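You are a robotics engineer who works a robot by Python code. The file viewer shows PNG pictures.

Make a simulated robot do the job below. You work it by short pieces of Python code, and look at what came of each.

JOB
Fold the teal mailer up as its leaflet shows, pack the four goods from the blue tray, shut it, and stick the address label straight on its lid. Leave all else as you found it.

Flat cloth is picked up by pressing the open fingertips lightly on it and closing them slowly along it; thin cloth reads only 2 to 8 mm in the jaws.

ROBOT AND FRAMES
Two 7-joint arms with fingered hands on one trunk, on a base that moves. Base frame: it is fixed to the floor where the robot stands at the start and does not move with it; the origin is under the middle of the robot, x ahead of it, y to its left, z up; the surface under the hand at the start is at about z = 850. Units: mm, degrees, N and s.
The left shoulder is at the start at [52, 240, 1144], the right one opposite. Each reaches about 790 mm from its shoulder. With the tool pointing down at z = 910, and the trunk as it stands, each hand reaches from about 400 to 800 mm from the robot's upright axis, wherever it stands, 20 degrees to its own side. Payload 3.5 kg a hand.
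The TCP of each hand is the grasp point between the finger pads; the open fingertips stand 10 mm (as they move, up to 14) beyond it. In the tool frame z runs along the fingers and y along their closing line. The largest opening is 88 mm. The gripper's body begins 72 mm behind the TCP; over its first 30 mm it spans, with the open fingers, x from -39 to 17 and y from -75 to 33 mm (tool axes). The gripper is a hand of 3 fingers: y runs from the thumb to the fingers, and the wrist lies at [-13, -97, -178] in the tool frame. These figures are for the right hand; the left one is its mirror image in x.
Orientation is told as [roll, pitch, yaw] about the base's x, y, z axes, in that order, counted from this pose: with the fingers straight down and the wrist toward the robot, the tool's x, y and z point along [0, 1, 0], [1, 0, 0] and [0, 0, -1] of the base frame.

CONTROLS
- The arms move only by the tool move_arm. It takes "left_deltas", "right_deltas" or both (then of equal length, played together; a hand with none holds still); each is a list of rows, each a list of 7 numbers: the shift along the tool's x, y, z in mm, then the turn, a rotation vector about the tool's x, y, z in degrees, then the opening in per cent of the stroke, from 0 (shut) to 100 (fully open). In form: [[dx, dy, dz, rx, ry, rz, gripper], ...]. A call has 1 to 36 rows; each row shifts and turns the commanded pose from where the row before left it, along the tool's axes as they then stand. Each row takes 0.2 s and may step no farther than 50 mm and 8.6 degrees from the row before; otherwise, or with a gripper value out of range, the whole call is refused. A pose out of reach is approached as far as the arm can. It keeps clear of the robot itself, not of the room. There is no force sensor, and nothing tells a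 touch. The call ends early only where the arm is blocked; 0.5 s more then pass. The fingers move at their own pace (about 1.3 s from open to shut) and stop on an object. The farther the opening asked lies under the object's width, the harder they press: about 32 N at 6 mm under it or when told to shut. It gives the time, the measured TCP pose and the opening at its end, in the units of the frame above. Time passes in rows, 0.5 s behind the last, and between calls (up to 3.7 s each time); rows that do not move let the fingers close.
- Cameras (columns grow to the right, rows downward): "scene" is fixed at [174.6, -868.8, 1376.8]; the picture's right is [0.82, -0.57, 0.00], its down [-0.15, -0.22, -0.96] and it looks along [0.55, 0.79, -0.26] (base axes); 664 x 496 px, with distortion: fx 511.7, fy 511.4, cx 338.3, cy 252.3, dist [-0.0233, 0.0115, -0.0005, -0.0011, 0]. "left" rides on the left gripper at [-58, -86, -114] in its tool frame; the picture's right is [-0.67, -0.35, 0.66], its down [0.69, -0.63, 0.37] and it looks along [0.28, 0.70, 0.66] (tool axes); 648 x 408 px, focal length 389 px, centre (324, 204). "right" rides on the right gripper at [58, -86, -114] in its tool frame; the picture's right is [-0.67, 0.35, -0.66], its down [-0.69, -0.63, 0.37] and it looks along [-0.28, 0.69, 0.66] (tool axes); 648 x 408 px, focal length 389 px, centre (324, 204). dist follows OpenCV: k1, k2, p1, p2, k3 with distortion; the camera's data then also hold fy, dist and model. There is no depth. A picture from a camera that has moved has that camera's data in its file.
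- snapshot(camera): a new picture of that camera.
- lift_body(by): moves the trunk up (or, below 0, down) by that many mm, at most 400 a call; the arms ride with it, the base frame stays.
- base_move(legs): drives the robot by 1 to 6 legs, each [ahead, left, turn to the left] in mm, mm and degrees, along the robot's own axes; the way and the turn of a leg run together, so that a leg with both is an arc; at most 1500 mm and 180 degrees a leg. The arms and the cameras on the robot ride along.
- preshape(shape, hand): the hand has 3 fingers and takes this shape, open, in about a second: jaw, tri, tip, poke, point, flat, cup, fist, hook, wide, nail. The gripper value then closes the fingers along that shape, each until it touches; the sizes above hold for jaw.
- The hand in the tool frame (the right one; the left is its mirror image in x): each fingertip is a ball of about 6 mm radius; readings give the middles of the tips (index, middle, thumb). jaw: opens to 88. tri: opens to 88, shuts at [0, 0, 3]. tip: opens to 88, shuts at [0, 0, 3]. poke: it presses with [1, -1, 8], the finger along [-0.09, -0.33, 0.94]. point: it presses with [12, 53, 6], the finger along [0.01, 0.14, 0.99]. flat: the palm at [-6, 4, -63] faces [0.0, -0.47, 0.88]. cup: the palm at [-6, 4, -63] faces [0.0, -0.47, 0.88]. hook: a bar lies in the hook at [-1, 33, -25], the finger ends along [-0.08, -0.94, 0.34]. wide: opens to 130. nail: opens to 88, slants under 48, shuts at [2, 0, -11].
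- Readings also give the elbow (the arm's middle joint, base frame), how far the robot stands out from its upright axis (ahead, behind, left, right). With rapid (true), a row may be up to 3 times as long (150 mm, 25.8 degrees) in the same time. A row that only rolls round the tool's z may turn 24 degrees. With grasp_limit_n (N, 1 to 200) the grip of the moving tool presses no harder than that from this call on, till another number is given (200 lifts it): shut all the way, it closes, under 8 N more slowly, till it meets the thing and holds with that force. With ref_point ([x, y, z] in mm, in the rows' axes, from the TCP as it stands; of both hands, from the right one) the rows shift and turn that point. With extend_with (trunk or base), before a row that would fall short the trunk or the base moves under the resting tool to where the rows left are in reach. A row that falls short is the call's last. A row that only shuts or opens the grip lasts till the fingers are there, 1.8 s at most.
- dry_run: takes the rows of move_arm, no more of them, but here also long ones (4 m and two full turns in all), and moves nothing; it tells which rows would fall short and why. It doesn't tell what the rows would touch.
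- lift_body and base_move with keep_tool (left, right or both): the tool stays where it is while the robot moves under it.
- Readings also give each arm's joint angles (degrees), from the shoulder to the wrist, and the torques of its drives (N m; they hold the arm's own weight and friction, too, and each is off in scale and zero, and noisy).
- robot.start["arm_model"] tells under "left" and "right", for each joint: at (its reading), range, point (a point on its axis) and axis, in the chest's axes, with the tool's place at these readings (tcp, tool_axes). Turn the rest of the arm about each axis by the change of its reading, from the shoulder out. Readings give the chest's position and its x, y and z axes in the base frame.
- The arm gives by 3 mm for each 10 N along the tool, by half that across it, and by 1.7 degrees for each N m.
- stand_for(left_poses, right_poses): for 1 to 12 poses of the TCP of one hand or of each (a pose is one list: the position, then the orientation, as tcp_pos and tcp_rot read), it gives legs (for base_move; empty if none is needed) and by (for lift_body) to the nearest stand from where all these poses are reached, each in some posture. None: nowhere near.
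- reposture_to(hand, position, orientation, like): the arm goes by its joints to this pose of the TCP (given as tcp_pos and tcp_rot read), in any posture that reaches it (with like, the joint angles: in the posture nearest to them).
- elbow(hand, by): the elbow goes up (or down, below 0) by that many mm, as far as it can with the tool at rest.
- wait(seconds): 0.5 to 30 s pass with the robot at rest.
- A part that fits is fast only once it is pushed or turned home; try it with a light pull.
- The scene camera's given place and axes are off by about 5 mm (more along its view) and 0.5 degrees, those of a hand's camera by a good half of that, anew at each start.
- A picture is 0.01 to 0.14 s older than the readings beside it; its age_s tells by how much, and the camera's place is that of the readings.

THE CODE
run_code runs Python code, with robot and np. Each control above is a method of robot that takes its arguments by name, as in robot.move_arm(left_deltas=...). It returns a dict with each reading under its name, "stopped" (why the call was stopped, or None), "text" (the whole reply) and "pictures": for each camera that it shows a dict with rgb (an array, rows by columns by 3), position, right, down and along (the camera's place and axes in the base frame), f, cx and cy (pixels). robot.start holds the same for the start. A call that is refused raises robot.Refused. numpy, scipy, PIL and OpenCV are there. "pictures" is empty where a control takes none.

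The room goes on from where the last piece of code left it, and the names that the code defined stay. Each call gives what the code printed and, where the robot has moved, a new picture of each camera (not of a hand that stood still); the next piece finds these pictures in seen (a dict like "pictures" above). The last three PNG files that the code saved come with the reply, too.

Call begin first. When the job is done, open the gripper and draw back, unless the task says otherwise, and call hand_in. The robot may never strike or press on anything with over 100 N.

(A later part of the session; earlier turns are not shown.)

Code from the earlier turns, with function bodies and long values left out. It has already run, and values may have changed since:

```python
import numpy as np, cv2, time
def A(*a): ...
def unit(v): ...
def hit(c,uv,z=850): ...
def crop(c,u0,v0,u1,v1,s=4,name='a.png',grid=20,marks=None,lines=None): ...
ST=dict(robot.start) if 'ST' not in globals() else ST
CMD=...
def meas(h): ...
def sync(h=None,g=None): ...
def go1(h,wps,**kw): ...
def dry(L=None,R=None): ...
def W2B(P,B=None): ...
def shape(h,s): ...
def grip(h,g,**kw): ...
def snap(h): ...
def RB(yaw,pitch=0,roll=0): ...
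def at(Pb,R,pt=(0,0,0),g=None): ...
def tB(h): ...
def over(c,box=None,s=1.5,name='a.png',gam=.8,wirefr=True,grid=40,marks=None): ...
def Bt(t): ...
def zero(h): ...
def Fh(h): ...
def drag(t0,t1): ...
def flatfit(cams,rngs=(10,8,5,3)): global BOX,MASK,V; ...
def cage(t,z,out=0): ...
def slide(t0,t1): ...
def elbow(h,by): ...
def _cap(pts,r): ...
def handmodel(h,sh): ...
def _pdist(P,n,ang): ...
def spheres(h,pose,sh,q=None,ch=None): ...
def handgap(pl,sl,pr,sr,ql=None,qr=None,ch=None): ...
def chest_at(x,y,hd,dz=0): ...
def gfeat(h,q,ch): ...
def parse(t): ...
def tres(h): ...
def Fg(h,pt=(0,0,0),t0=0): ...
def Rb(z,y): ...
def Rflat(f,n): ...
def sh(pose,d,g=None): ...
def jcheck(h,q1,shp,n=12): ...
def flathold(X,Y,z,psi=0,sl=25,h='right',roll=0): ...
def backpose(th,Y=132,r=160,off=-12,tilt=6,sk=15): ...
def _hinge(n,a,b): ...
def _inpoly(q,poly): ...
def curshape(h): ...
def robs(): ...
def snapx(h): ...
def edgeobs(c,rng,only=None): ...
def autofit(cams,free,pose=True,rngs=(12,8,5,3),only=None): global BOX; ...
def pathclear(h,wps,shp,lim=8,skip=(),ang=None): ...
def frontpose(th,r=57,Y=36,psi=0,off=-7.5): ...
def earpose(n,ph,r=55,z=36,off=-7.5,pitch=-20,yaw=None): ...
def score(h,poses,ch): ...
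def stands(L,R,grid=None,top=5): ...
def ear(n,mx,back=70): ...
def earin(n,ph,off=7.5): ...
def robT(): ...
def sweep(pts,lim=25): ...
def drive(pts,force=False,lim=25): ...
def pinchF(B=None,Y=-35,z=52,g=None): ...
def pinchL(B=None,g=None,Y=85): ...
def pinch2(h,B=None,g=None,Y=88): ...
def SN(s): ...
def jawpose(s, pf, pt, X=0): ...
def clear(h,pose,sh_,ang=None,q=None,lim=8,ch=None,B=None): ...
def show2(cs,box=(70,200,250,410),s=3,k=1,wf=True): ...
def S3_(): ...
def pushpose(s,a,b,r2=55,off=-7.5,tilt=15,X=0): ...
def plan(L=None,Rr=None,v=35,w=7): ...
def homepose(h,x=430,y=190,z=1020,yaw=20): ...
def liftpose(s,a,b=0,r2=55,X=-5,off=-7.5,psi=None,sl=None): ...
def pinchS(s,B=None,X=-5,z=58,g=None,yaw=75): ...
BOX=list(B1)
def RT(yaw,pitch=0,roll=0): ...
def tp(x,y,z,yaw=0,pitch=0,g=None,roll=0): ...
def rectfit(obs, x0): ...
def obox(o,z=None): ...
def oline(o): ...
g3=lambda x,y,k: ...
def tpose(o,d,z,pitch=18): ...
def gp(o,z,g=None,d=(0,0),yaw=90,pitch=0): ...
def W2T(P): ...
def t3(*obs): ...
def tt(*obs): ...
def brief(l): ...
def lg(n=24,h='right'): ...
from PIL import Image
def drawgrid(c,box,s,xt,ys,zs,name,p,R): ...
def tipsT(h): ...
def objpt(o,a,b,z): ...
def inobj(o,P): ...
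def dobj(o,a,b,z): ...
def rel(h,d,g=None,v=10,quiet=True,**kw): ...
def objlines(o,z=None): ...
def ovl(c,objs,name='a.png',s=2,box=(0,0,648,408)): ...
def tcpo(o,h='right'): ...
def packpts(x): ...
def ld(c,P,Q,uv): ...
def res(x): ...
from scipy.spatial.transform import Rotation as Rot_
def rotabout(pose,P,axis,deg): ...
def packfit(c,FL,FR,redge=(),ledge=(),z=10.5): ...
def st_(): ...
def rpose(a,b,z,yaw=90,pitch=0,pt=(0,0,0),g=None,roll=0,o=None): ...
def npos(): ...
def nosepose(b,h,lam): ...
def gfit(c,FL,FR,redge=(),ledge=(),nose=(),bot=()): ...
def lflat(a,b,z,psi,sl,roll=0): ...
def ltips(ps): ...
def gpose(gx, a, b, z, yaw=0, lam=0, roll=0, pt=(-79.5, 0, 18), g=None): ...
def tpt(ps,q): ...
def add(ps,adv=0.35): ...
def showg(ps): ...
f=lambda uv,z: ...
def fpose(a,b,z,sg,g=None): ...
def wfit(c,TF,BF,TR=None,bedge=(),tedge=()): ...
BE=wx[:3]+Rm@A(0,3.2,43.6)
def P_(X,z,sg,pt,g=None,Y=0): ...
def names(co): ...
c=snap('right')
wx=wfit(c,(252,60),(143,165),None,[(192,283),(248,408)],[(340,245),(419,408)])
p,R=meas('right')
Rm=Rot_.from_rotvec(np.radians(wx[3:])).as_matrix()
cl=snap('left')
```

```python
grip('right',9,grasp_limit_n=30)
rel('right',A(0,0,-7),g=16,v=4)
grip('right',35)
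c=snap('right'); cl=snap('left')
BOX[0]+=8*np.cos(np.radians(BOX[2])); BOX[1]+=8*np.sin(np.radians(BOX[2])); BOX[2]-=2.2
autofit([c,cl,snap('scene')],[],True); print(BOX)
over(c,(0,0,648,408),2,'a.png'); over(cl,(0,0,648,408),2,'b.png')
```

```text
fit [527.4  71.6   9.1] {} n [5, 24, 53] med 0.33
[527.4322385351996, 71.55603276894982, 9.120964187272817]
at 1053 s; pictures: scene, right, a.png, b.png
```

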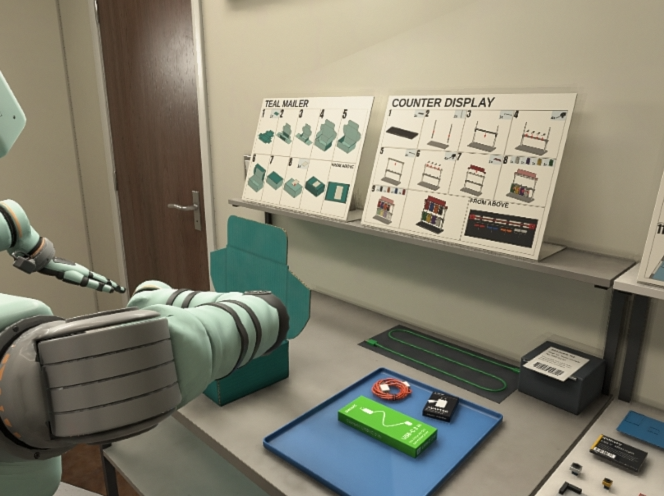

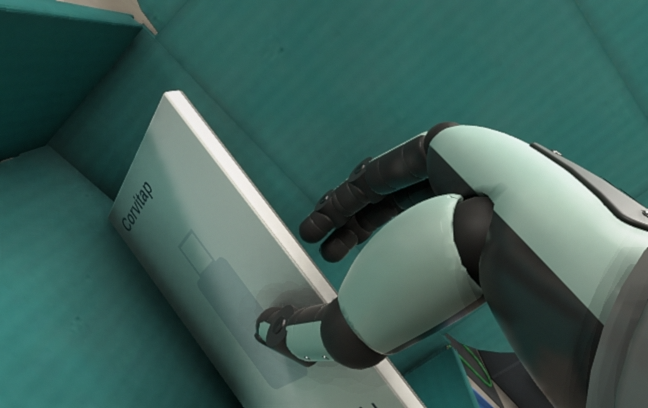

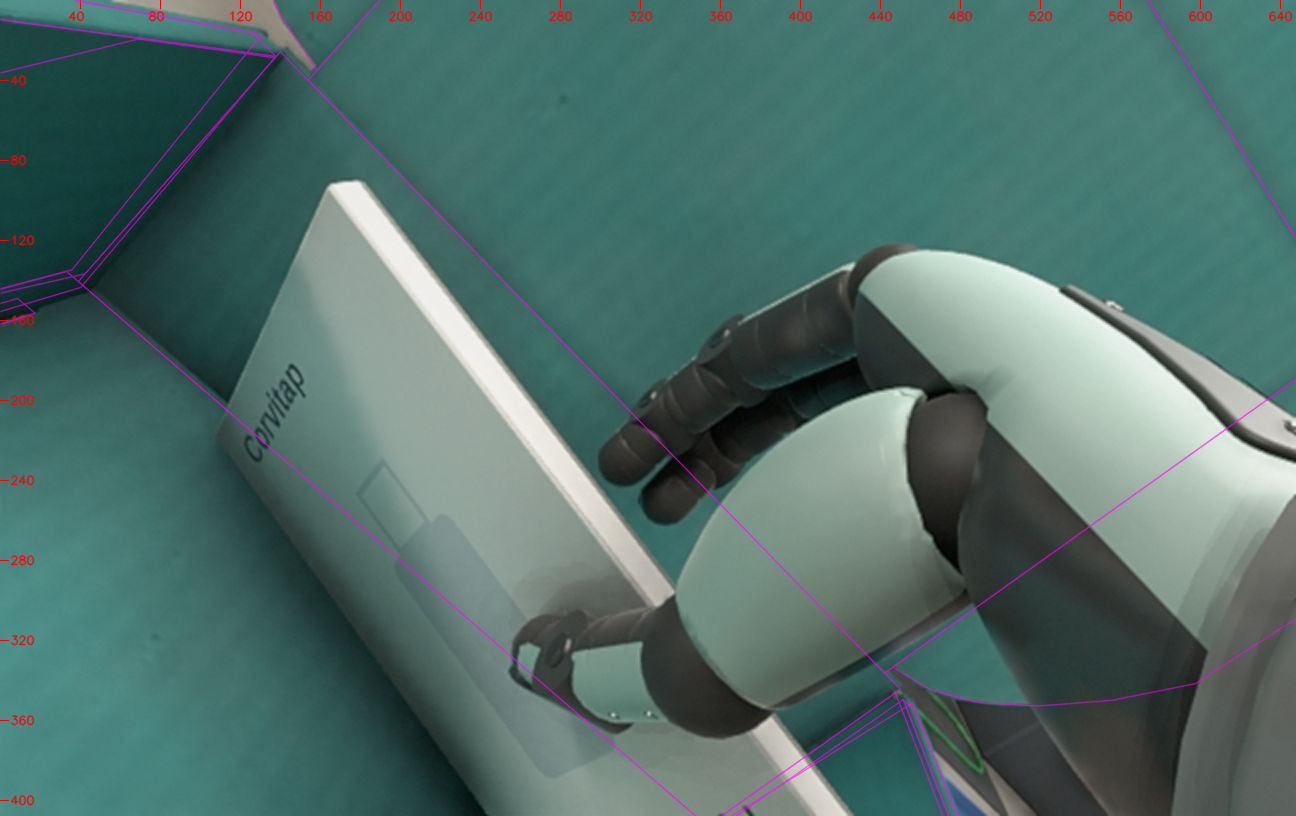

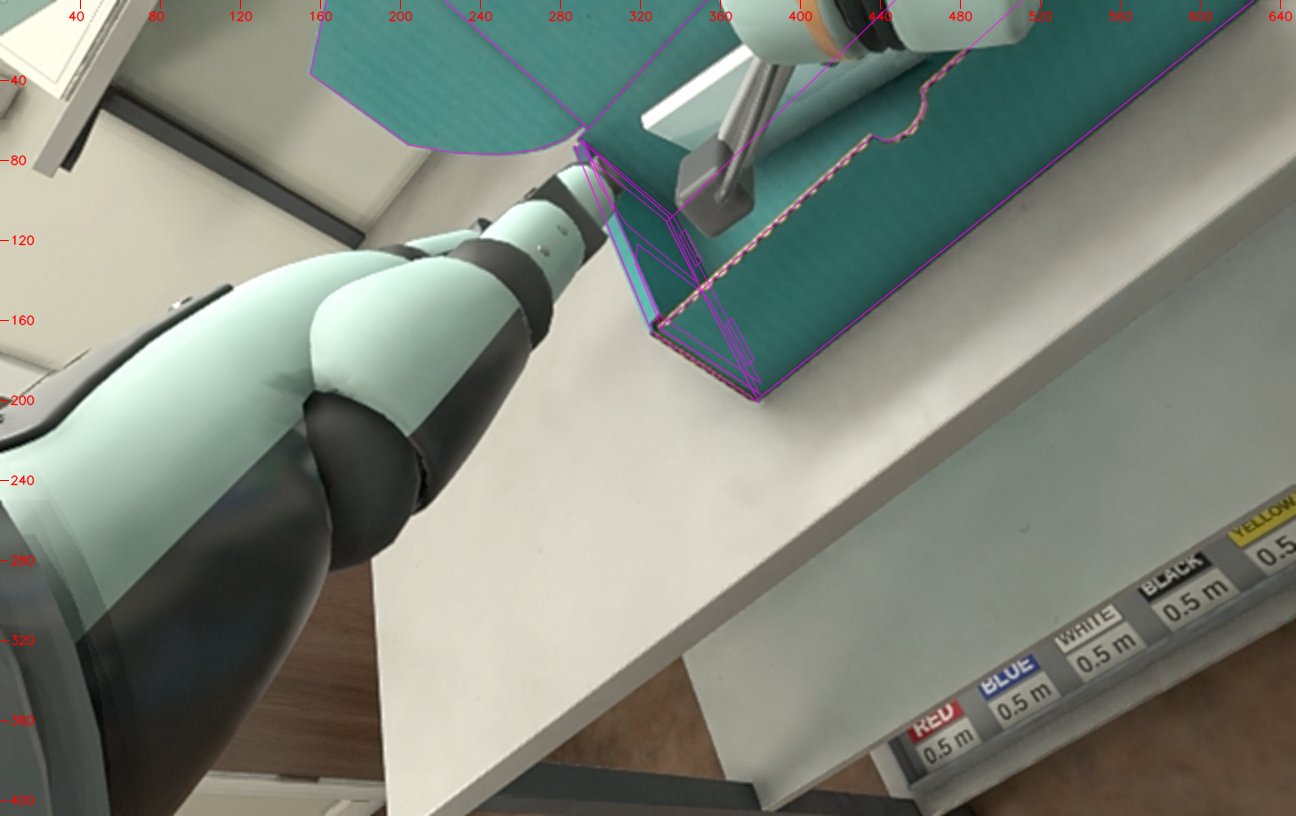

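```python
wx=wfit(c,(164,93),(108,219),None,[(160,290),(243,408)],[(325,310),(412,408)])
p,R=meas('right'); Rm=Rot_.from_rotvec(np.radians(wx[3:])).as_matrix()
print([W2B(p+R@(wx[:3]+Rm@A(a,0,b)),BOX).round(0) for a,b in [(81.8,-43.6),(81.8,43.6),(-81.8,43.6),(-81.8,-43.6)]], tB('right'))
print([W2B(hit(c,uv,853),BOX).round(0) for uv in [(108,219),(160,290),(243,408)]])
```

```text
[  1.8 -13.4  33.1   6.1 -11.4  21.9] [-1.3  1.   0.3 -0.2 -0.7  0.3  5.  -3.3]
[array([43., 84., 79.]), array([72., 70., -2.]), array([ 10., -81.,   2.]), array([-20., -67.,  83.])] [[42.87  4.66 82.6 ]
 [45.05 -8.67 82.68]
 [ 2.59 -1.95 62.94]]
[array([65., 69.,  3.]), array([50., 28.,  3.]), array([ 25., -36.,   3.])]
at 1053 s; pictures: none, as the robot has not moved
```

```python
def thp(g): return (0,-(0.44*g+6.5),2.5)
def TP(d,z,sg,g,dy=0): return at((39-0.93*d,-5+0.25*d+dy,z),RB(0,sg),thp(g),g)
lay=[TP(46,55,-20,42),TP(58,45,-10,50),TP(69,33,-2,60),TP(75,26,2,68),TP(97,30,4,76),TP(90,110,0,70)]
for w in lay: print(W2B(w[0],BOX).round(0),clear('right',w,w[2],lim=12))
print(dry(None,lay)[:200])
```

```text
[19.  7. 66.] []
[13. 10. 52.] []
[ 8. 12. 37.] []
[ 6. 14. 27.] []
[-11.  19.  30.] []
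[ -7.  18. 112.] []
every row is in reach
right fingertips at the last pose, as now bent (base frame): [[537.0, 96.0, 960.0], [540.0, 82.0, 959.0], [494.0, 83.0, 961.0]]
at 1053 s; pictures: scene
```

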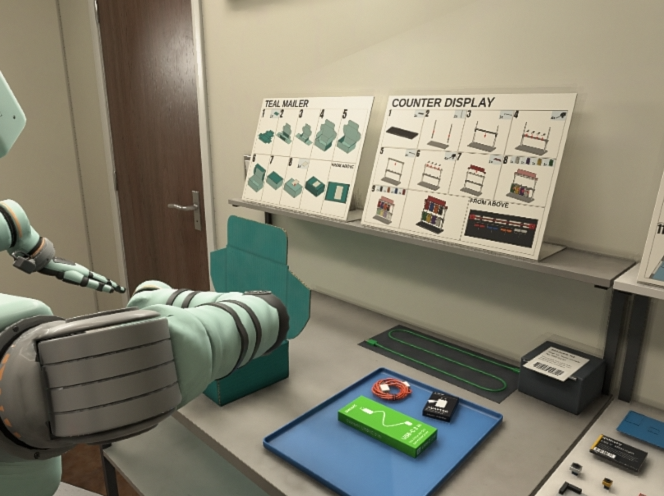

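```python
go1('right',lay[:5],v=6,w=3,quiet=True)
ca=snap('right')
go1('right',lay[5:],v=20)
c=snap('right'); crop(ca,0,0,648,408,1,'b.png',grid=0) if False else Image.fromarray(ca['rgb']).save('b.png'); over(c,(0,0,648,408),2,'a.png')
```

```text
right t 1057.7 [516.2  86.7 963.1] [-0.1  0.1  9.1] err [-1.15 -0.96  0.6 ] [-0.11  0.08 -0.02] w 59.4 q [  90   14  -64   66   81 -118  130] el [ 452 -230 1125]
at 1058 s; pictures: scene, right, b.png, a.png
```

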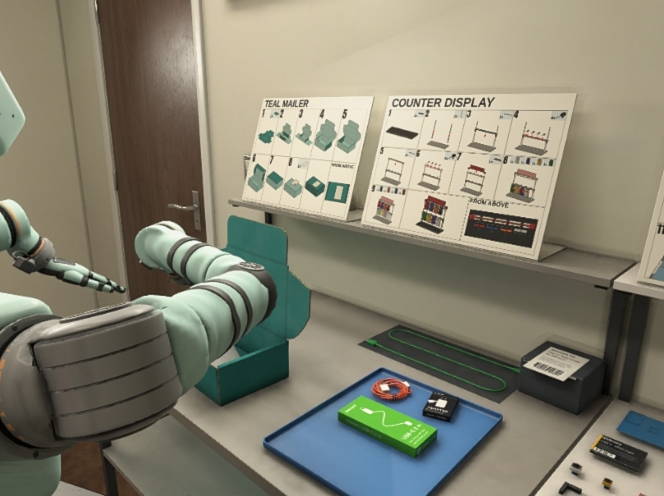

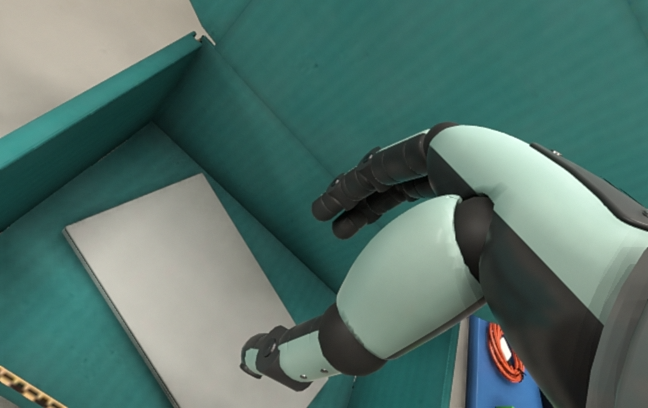

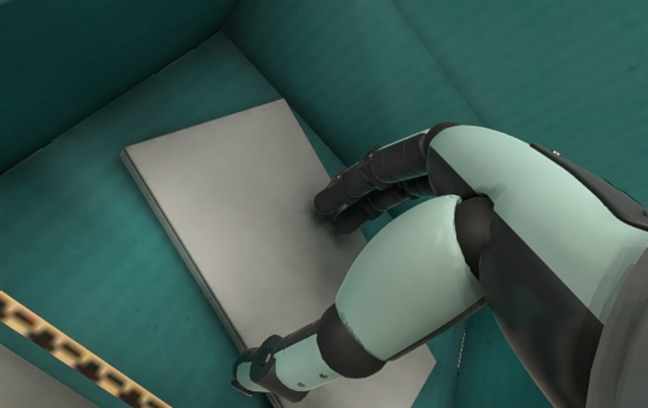

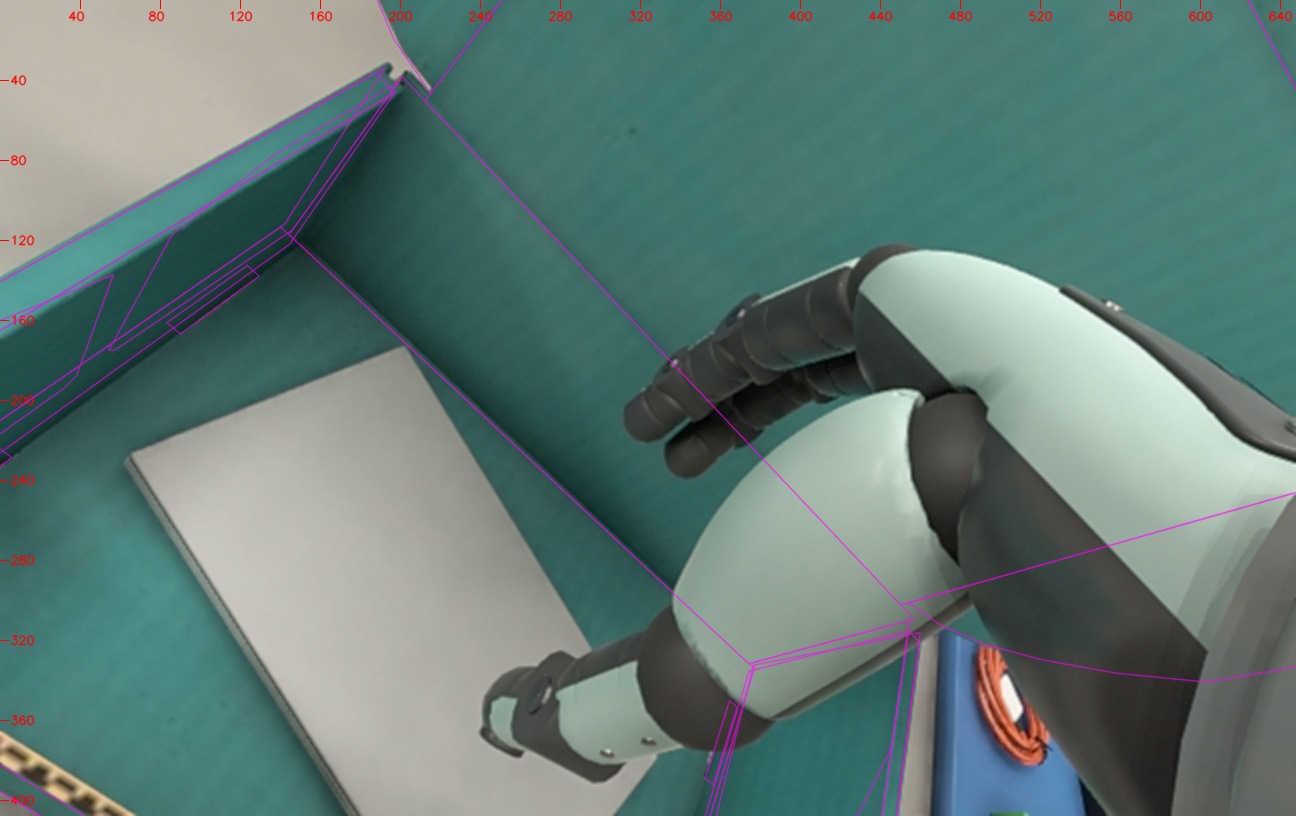

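```python
q=np.array([W2B(hit(c,uv,859.3),BOX) for uv in [(202,173),(65,227),(328,379),(178,408)]]); print(q.round(1))
FRc=q[1]+q[2]-q[0]; print('front-right',FRc)
```

```text
[[ 71.4  68.6   9.3]
 [-11.1  97.3   9.3]
 [ 16.5 -86.    9.3]
 [-47.6  -4.3   9.3]]
front-right [-66.04 -57.26   9.3 ]
at 1058 s; pictures: none, as the robot has not moved
```

```python
MID=(-9,6,3)
def SP(X,Y,z,yaw=80,ro=0): return at((X,Y,z),RB(yaw,0,ro),MID,0)
for ro in (10,-10): 
    w=SP(-52,8,10.5,80,ro); print(ro,W2B(w[0]+w[1]@A(0,0,-100),BOX).round(0),[W2B(w[0]+w[1]@np.array(f),BOX).round(1) for f in [(5,6,3),(-9,6,3),(0,-7,3)]],clear('right',w,0,lim=15))
```

```text
10 [-44.   1. 113.] [array([-65.6,  10.4,  12.9]), array([-52. ,   8. ,  10.5]), array([-63. ,  -3.3,  12.1])] ['thumb-base 3', 'thumb-F 9', 'thumb-table 6', 'index-base 4', 'index-F 6', 'index-table 7', 'middle-base 2', 'middle-table 4']
-10 [-79.   7. 110.] [array([-65.6,  10.4,   8.1]), array([-52. ,   8. ,  10.5]), array([-63. ,  -3.3,   8.9])] ['thumb-base 0', 'thumb-F -14', 'thumb-table 3', 'index-base -1', 'index-F -6', 'index-table 2', 'middle-base 2', 'middle-F 13', 'middle-table 4', 'palm-F -10']
at 1058 s; pictures: none, as the robot has not moved
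```

```python
wps=[SP(-25,10,125,45,5),SP(-48,10,100,80,10),SP(-52,10,40,80,10)]
print(pathclear('right',wps,0,lim=10))
go1('right',wps,v=22,w=6)
t=tB('right'); print(t)
def dB(x,y,z):
    a=np.radians(BOX[2]); return A(x*np.cos(a)-y*np.sin(a),x*np.sin(a)+y*np.cos(a),z)
zero('right')
rel('right',dB(-52.3-t[1,0],0,22-t[1,2]),v=8); t=tB('right')
rel('right',dB(-52.3-t[1,0],0,10.8-t[1,2]),v=4); t=tB('right'); print(t,Fh('right'))
rel('right',dB(-30-t[1,0],-10,10.5-t[1,2]),v=5); t=tB('right'); print(t,Fh('right'))
rel('right',dB(-18.5-t[1,0],-8,10.5-t[1,2]),v=4); t=tB('right'); print(t,Fh('right'))
rel('right',dB(-5,0,8),v=8)
go1('right',[SP(-25,-10,110,70,5)],v=25,quiet=True)
c=snap('right'); over(c,(0,0,648,408),2,'a.png')
```

```text
({'index-F': (7.0, 0.93), 'thumb-F': (10.0, 0.93)}, 'margin 37')
right t 1061.6 [466.7  64.5 893.1] [10.3  0.  88.9] err [ 0.63 -2.82 -1.42] [ 0.01  0.3  -0.22] w 0.1 q [ 68  26 -50  78  89 -72  25] el [ 490 -321 1038]
[[-66.04   1.42  41.51]
 [-50.87   1.94  37.59]
 [-58.21   4.48  42.34]]
[[-66.1   -0.19  17.04]
 [-51.7    5.13  12.59]
 [-57.19  13.55  19.93]] [ 0.09  0.01 -0.05]
[[-44.58 -12.25  15.47]
 [-31.06  -7.91  10.54]
 [-36.08   1.75  17.43]] [-0.5   0.08  1.48]
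[[-32.03 -19.95  16.36]
 [-18.52 -15.58  11.44]
 [-23.56  -5.93  18.34]] [-0.34  0.44  1.78]
at 1069 s; pictures: scene, right, a.png
```

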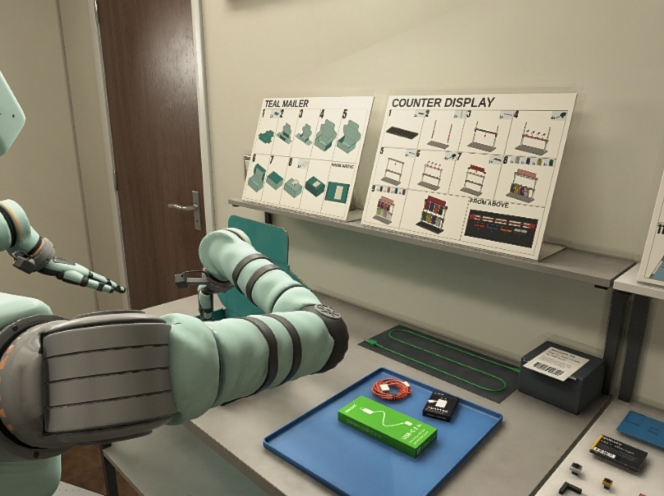

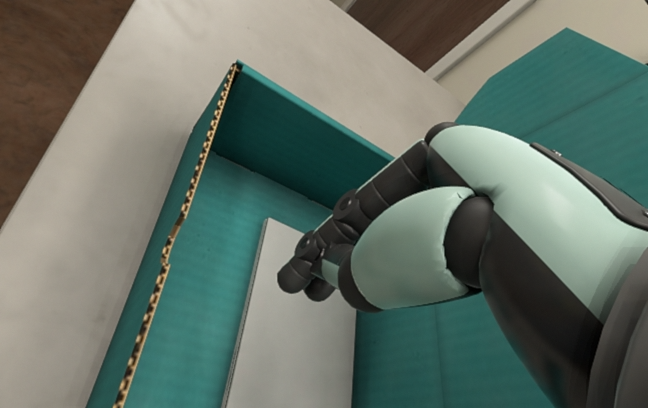

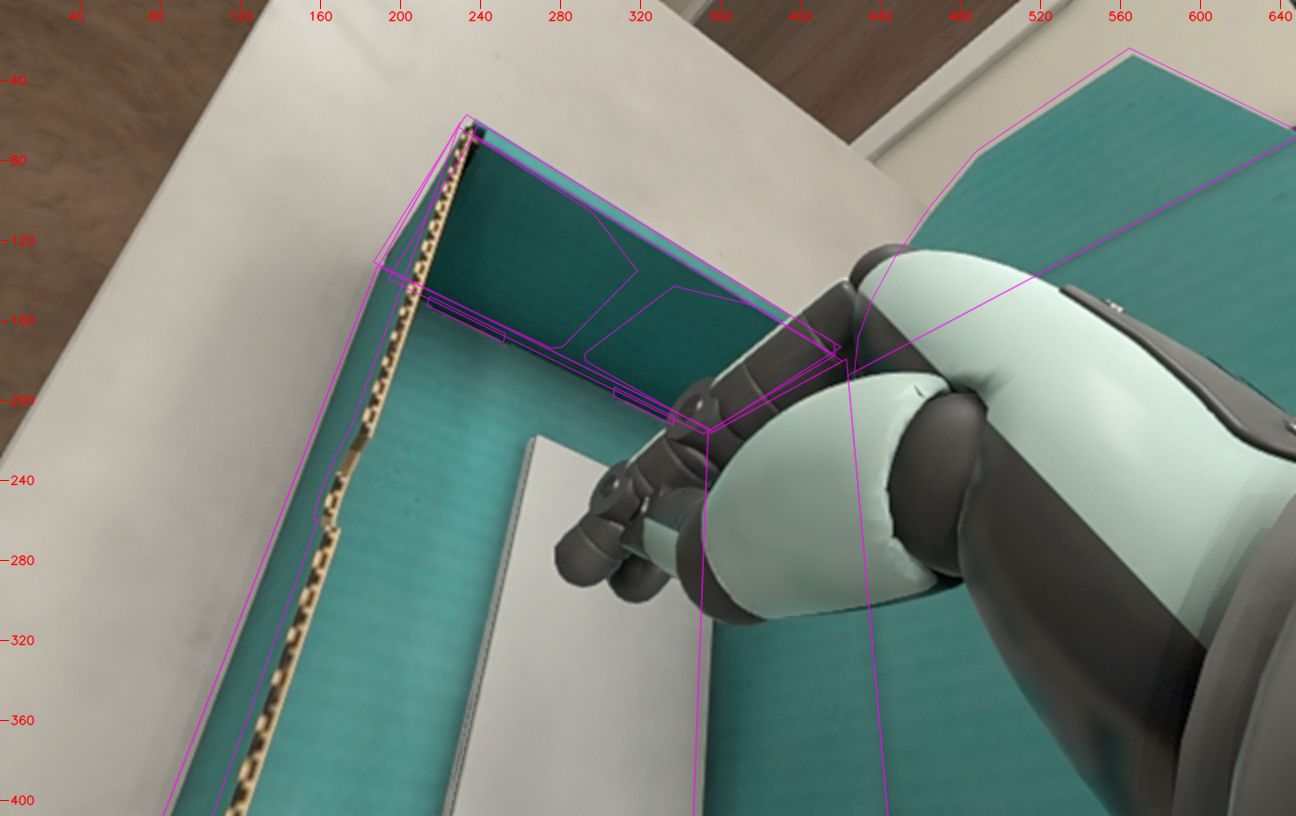

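```python
autofit([c,snap('left'),snap('scene')],[],True)
print([W2B(hit(c,uv,859.3),BOX).round(0) for uv in [(269,217),(225,408),(352,400)]])
go1('right',[at((-40,-60,150),RB(50,0),g=40),tp(170,-720,170,25,0,90),tp(200,-830,130,15,0,90)],v=30)
c=snap('right'); crop(c,0,0,648,408,2,'a.png')
```

```text
fit [530.1  72.3   8.9] {} n [26, 26, 28] med 0.35
[array([-10.,  76.,   9.]), array([-14., -50.,   9.]), array([ 74., -32.,   9.])]
right t 1073.1 [ 664.9 -300.3  978.9] [-0.1  0.3 26.6] err [ 2.91  1.31 -1.1 ] [-0.22  0.22  0.08] w 79.2 q [ 50  92 -42 117  84 -73  76] el [ 477 -623 1182]
at 1073 s; pictures: scene, right, a.png
```

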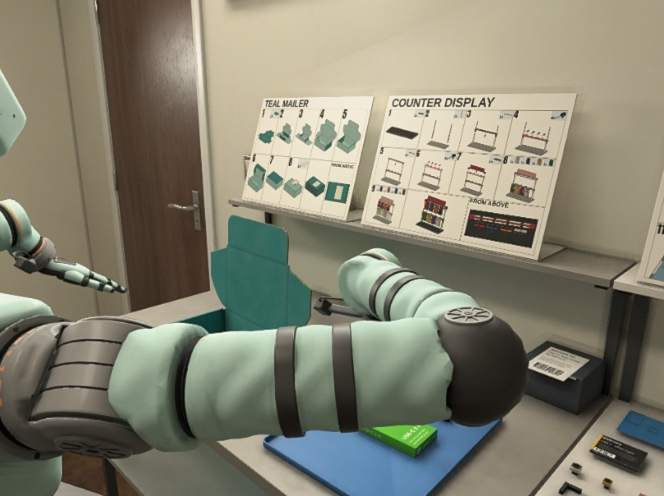

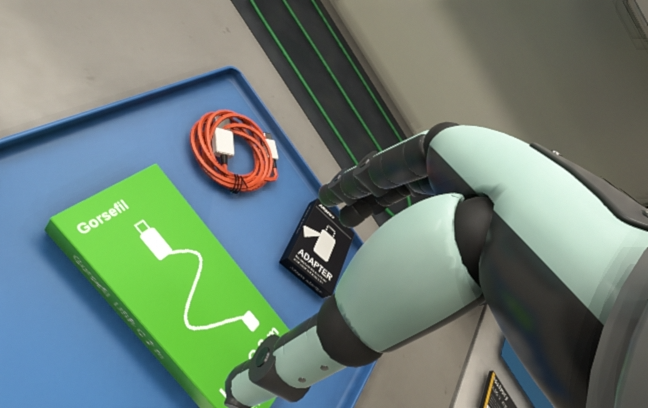

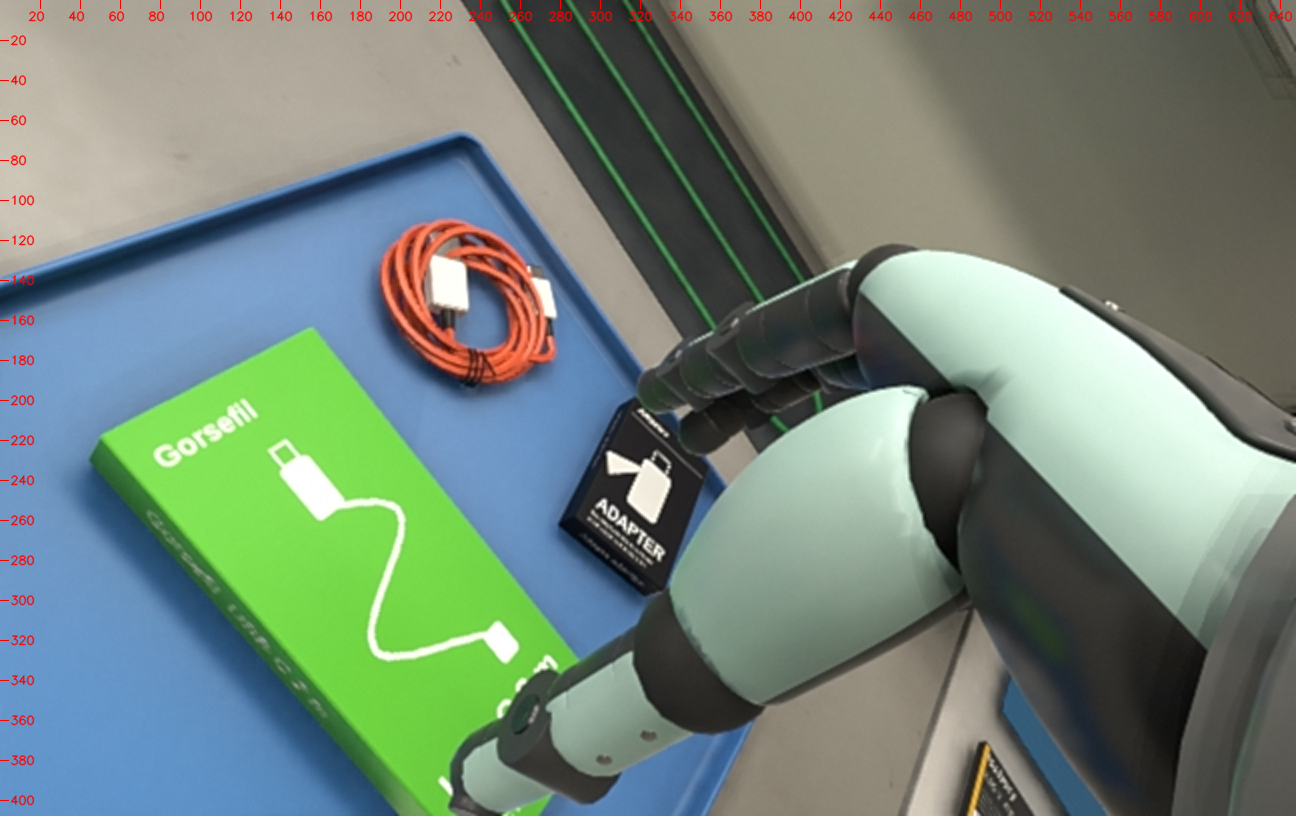

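```python
f=lambda uv,z:W2T(hit(c,uv,850+z))
tb,tf,be,fe=f((156.5,163),22),f((51,218),22),f((288,330),22),f((218,408),22); print(tb,tf,be,fe)
d=unit((be-tb)/np.linalg.norm(be-tb)+(fe-tf)/np.linalg.norm(fe-tf)); ctr=(tb+tf)/2+d*79.5
GR2=A(ctr[0],ctr[1],np.degrees(np.arctan2(d[1],d[0])),159,66,22); print(GR2)
cTray=c
print('coil',f((233,149),13),'tray BL',f((233,68),13))
go1('right',[gp(GR2,70,92,(-1,0),90,-0.8),gp(GR2,38,92,(-1,0),90,-0.8)],v=30,quiet=True)
t=tcpo(GR2); print(t); rel('right',dobj(GR2,-1-t[0],-t[1],15-t[2]),v=6)
t=tcpo(GR2); print(t,inobj(GR2,tipsT('right')))
grip('right',62,grasp_limit_n=22); print(ST['right_width'],tcpo(GR2)); HZ=tcpo(GR2)[2]-4
rel('right',A(0,0,30),v=12)
c=snap('right'); crop(c,0,0,500,408,2,'a.png')
pl=at((16,-2,9.3+HZ+1.5),RB(0,-0.8))
print(clear('right',pl,75,lim=15),clear('right',pl,86,lim=15))
```

```text
[ 241.23 -741.73   22.  ] [ 174.87 -746.41   22.  ] [ 248.67 -879.06   22.  ] [ 183.95 -878.05   22.  ]
[ 212.94 -823.42  -86.48  159.     66.     22.  ]
coil [ 307.99 -752.47   13.  ] tray BL [ 360.15 -690.46   13.  ]
[-1.78  0.22 38.5 ]
[-1.2   0.06 14.4 ] [[ -6.09  45.9   12.67]
 [  8.91  45.47  12.24]
 [ -0.62 -45.52  12.14]]
63.5 [-1.08  0.13 14.7 ]
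['thumb-base 11', 'thumb-table 13', 'index-base 11', 'index-table 14', 'middle-base 10', 'middle-B 11', 'middle-table 13'] ['thumb-base 11', 'thumb-table 14', 'index-base 11', 'index-B 14', 'index-table 14', 'middle-base 10', 'middle-B 8', 'middle-table 13']
at 1078 s; pictures: scene, right, a.png
```

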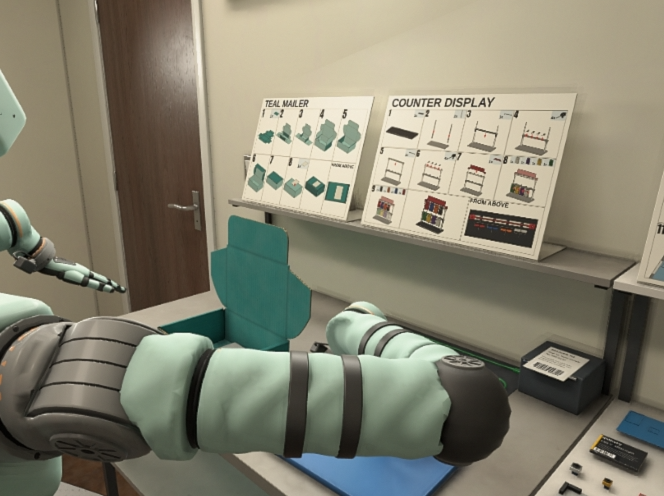

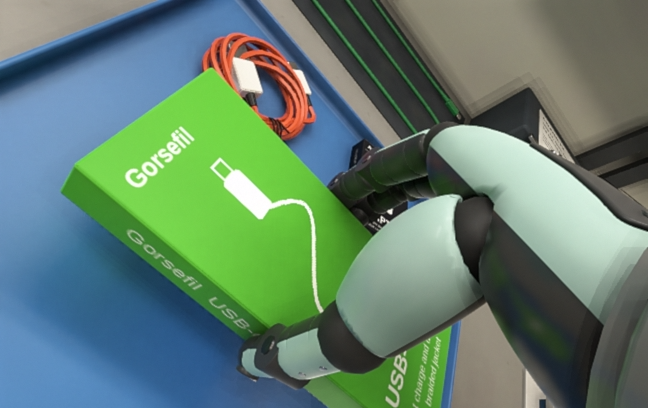

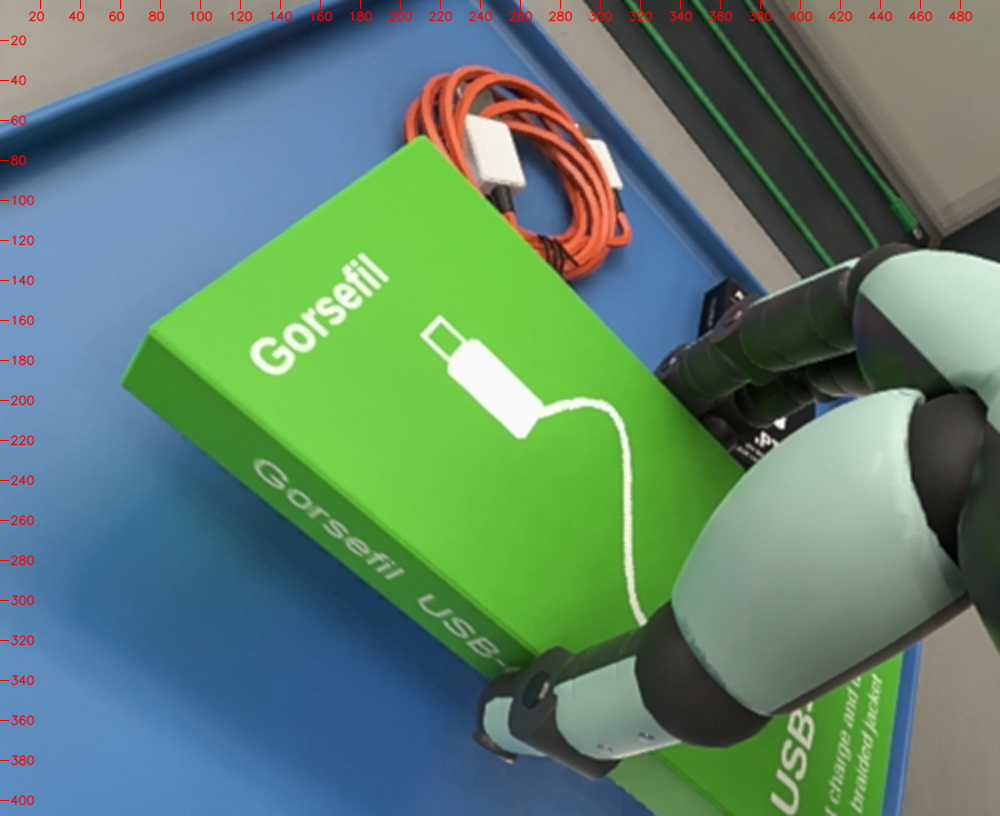

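```python
wps=[gp(GR2,125,None,(0,0),90,-0.8),at((0,-220,128),RB(0,-0.8)),at((5,-2,125),RB(0,-0.8)),sh(pl,(0,0,50)),sh(pl,(0,0,6))]
print(pathclear('right',wps,75,lim=10))
go1('right',wps,v=28)
c=snap('right'); over(c,(0,0,648,408),2,'a.png')
zero('right')
for i in range(6):
    rel('right',A(0,0,-2),v=4); F=Fh('right'); print(W2B(meas('right')[0],BOX),F)
    if F[2]>1.5: break
```

```text
({'thumb-tray': (-2.0, 0.0), 'index-tray': (-1.0, 0.0), 'middle-tray': (-2.0, 0.0)}, 'margin 24')
right t 1082.7 [545.5  74.1 876.3] [-0.1 -0.5  9.2] err [-0.71  1.25 -1.2 ] [-0.15  0.28  0.26] w 63.5 q [  83   14  -69   62   69 -104  124] el [ 459 -245 1083]
[15.41 -0.54 25.2 ] [-0.09  0.49  0.4 ]
[15.66 -2.2  23.  ] [0.12 0.38 0.42]
[15.69 -2.61 20.7 ] [-0.31 -0.09  0.71]
[16.68 -2.77 20.1 ] [-1.8  -0.7   3.82]
at 1086 s; pictures: scene, right, a.png
```

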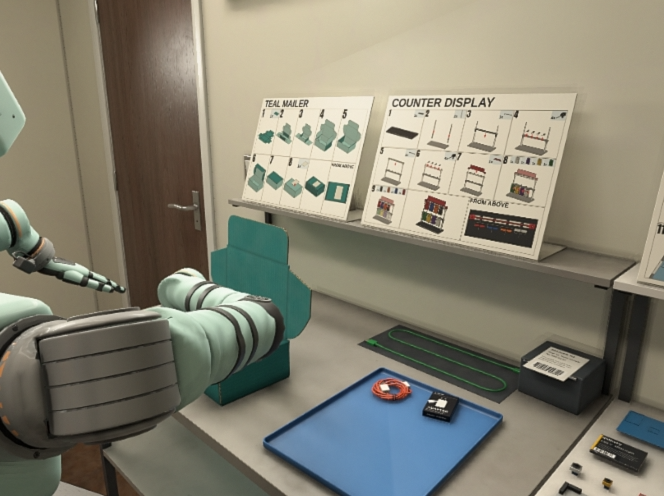

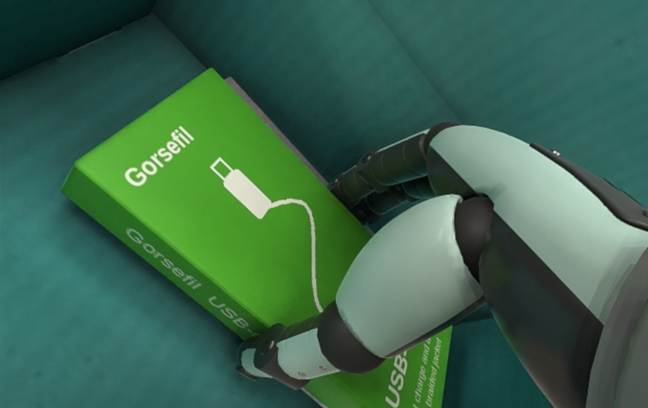

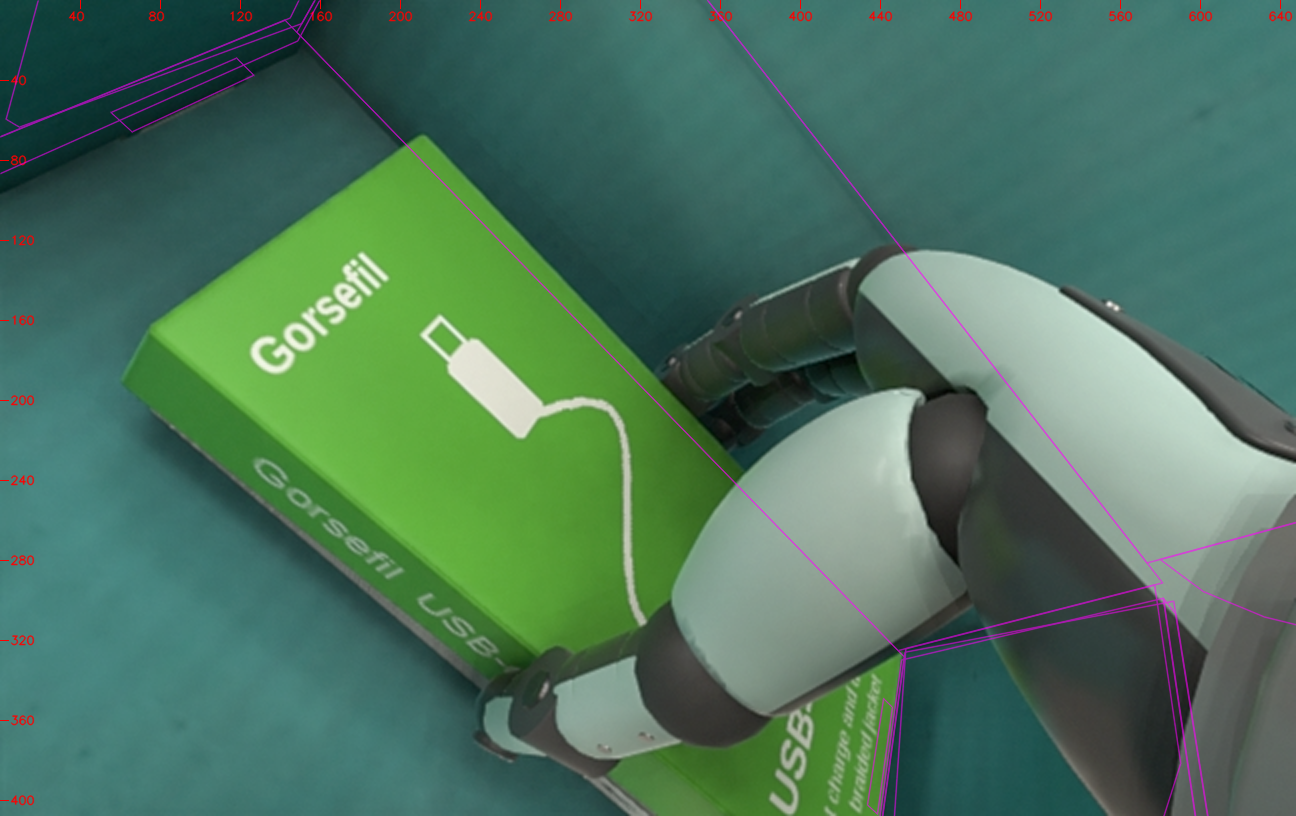

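```python
grip('right',86)
go1('right',[[CMD['right'][0]+dB(-4,0,50),None,None],at((-15,-10,130),RB(0,0))],v=20,quiet=True)
cb=snap('right')
go1('right',[at((-10,-220,140),RB(10,0)),tp(290,-890,110,45,-10,90)],v=30)
c=snap('right'); crop(c,0,0,648,408,2,'a.png'); over(cb,(0,0,648,408),1.5,'b.png')
```

```text
right t 1093.7 [ 763.  -342.6  959.4] [  0.2 -10.2  56.5] err [ 0.84 -0.18 -0.6 ] [0.28 0.05 0.01] w 75.9 q [ 33  83 -23  85 114 -52  -7] el [ 473 -627 1125]
at 1094 s; pictures: scene, right, a.png, b.png
```

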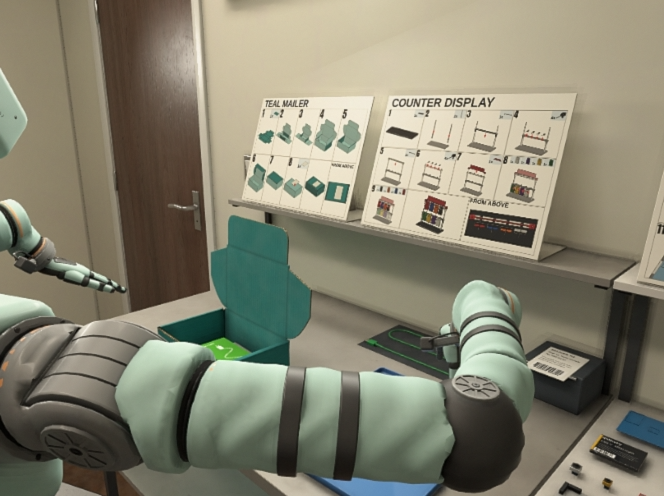

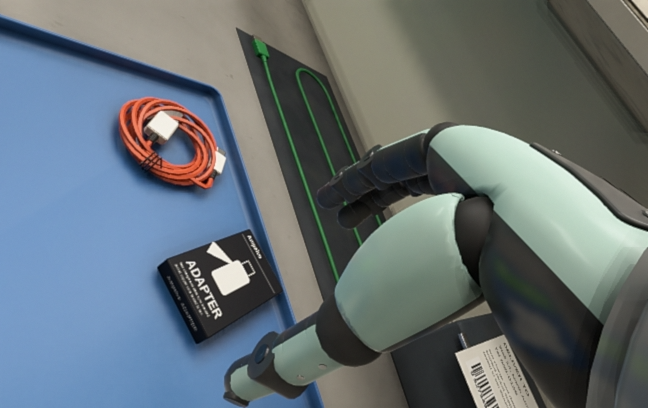

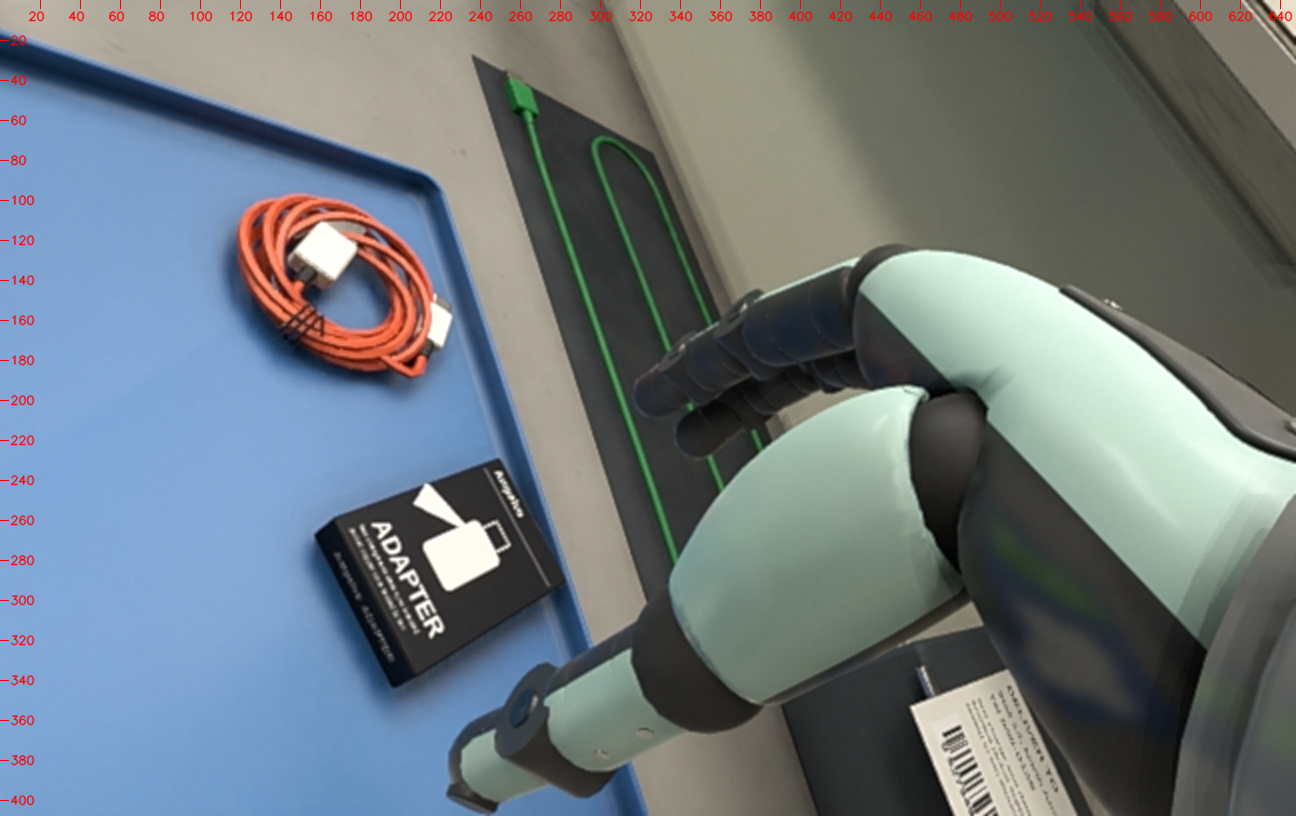

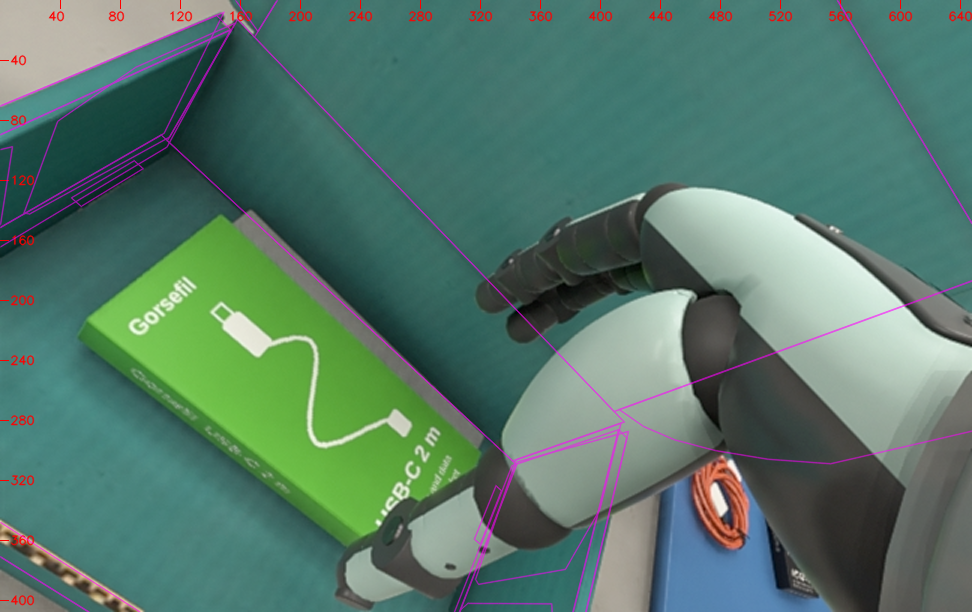

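```python
cAd=c
a4=np.array([W2T(hit(c,uv,871)) for uv in [(167,259),(208,337),(282,292),(249,229)]]); print(a4)
print(tt((c,(167,259)),(cTray,(290,257))),tt((c,(208,337)),(cTray,(332,292))))
ctr=a4.mean(0); d=(a4[2]+a4[3]-a4[0]-a4[1])/2
ADP=A(ctr[0],ctr[1],np.degrees(np.arctan2(d[1],d[0])),np.linalg.norm(d),(np.linalg.norm(a4[0]-a4[1])+np.linalg.norm(a4[2]-a4[3]))/2,21); print(ADP)
print('coil',tt((c,(170,141)),(cTray,(232,150))))
wps=[gp(ADP,80,80,(0,0),90,0),gp(ADP,15,80,(0,0),90,0)]
print(dry(None,wps)[:300])
```

```text
[[ 286.56 -845.51   21.  ]
 [ 301.47 -890.08   21.  ]
 [ 363.09 -870.7    21.  ]
 [ 349.44 -824.65   21.  ]]
(array([ 288.72, -844.08,   18.06]), ([array([ 0.7, -0.3]), array([-0.3,  0.4])],)) (array([ 306.24, -888.78,   14.65]), ([array([ 0.7, -0.5]), array([-0.3,  0.4])],))
[ 325.14 -857.73   17.91   65.42   47.52   21.  ]
coil (array([ 312.22, -751.55,    7.17]), ([array([-0.5,  0.2]), array([ 0.3, -0.4])],))
right hand would fall short: row 1, 2 (row 1: the arm is stretched; short by 11.0 mm and 12.0 degrees; the last pose is in reach with the trunk moved by -200.0 mm; with extend_with the robot looks for a place from which the rows are in reach)
right fingertips at the last pose, as now bent (base fram
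at 1094 s; pictures: scene
```

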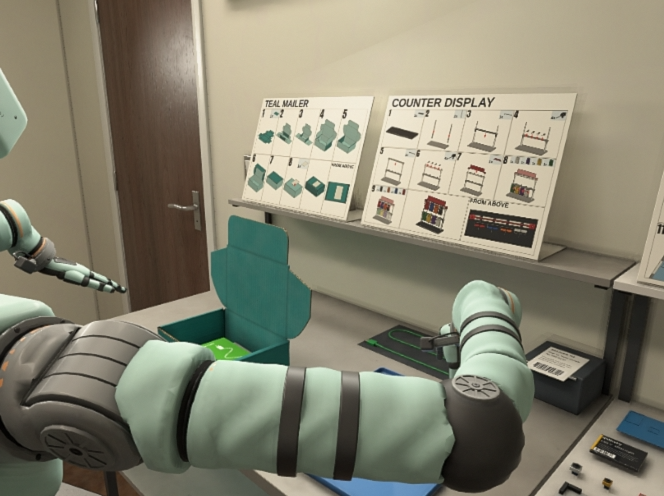

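```python
a4=np.array([W2T(hit(cAd,uv,867.5)) for uv in [(167,259),(208,337),(282,292),(249,229)]])
ctr=a4.mean(0); d=(a4[2]+a4[3]-a4[0]-a4[1])/2
ADP=A(ctr[0],ctr[1],np.degrees(np.arctan2(d[1],d[0])),np.linalg.norm(d),(np.linalg.norm(a4[0]-a4[1])+np.linalg.norm(a4[2]-a4[3]))/2,17.5); print(ADP)
go1('right',[tp(230,-860,120,60,0,80)],v=30,quiet=True)
shape('left','jaw'); grip('left',35)
drive([(-332,-700,20)])
sync('right'); sync('left')
wps=[gp(ADP,80,80,(0,0),90,0),gp(ADP,15,80,(0,0),90,0)]
print(robT(),dry(None,wps)[:300])
```

```text
[ 327.95 -856.5    17.91   66.66   48.42   17.5 ]
robot (table) [-330.91 -696.94   20.48] [573.0, 265.0, 562.0, 586.0]
[-330.91 -696.94   20.48] every row is in reach
right fingertips at the last pose, as now bent (base frame): [[767.0, -270.0, 863.0], [779.0, -263.0, 863.0], [812.0, -340.0, 863.0]]
at 1099 s; pictures: scene, right, left
```

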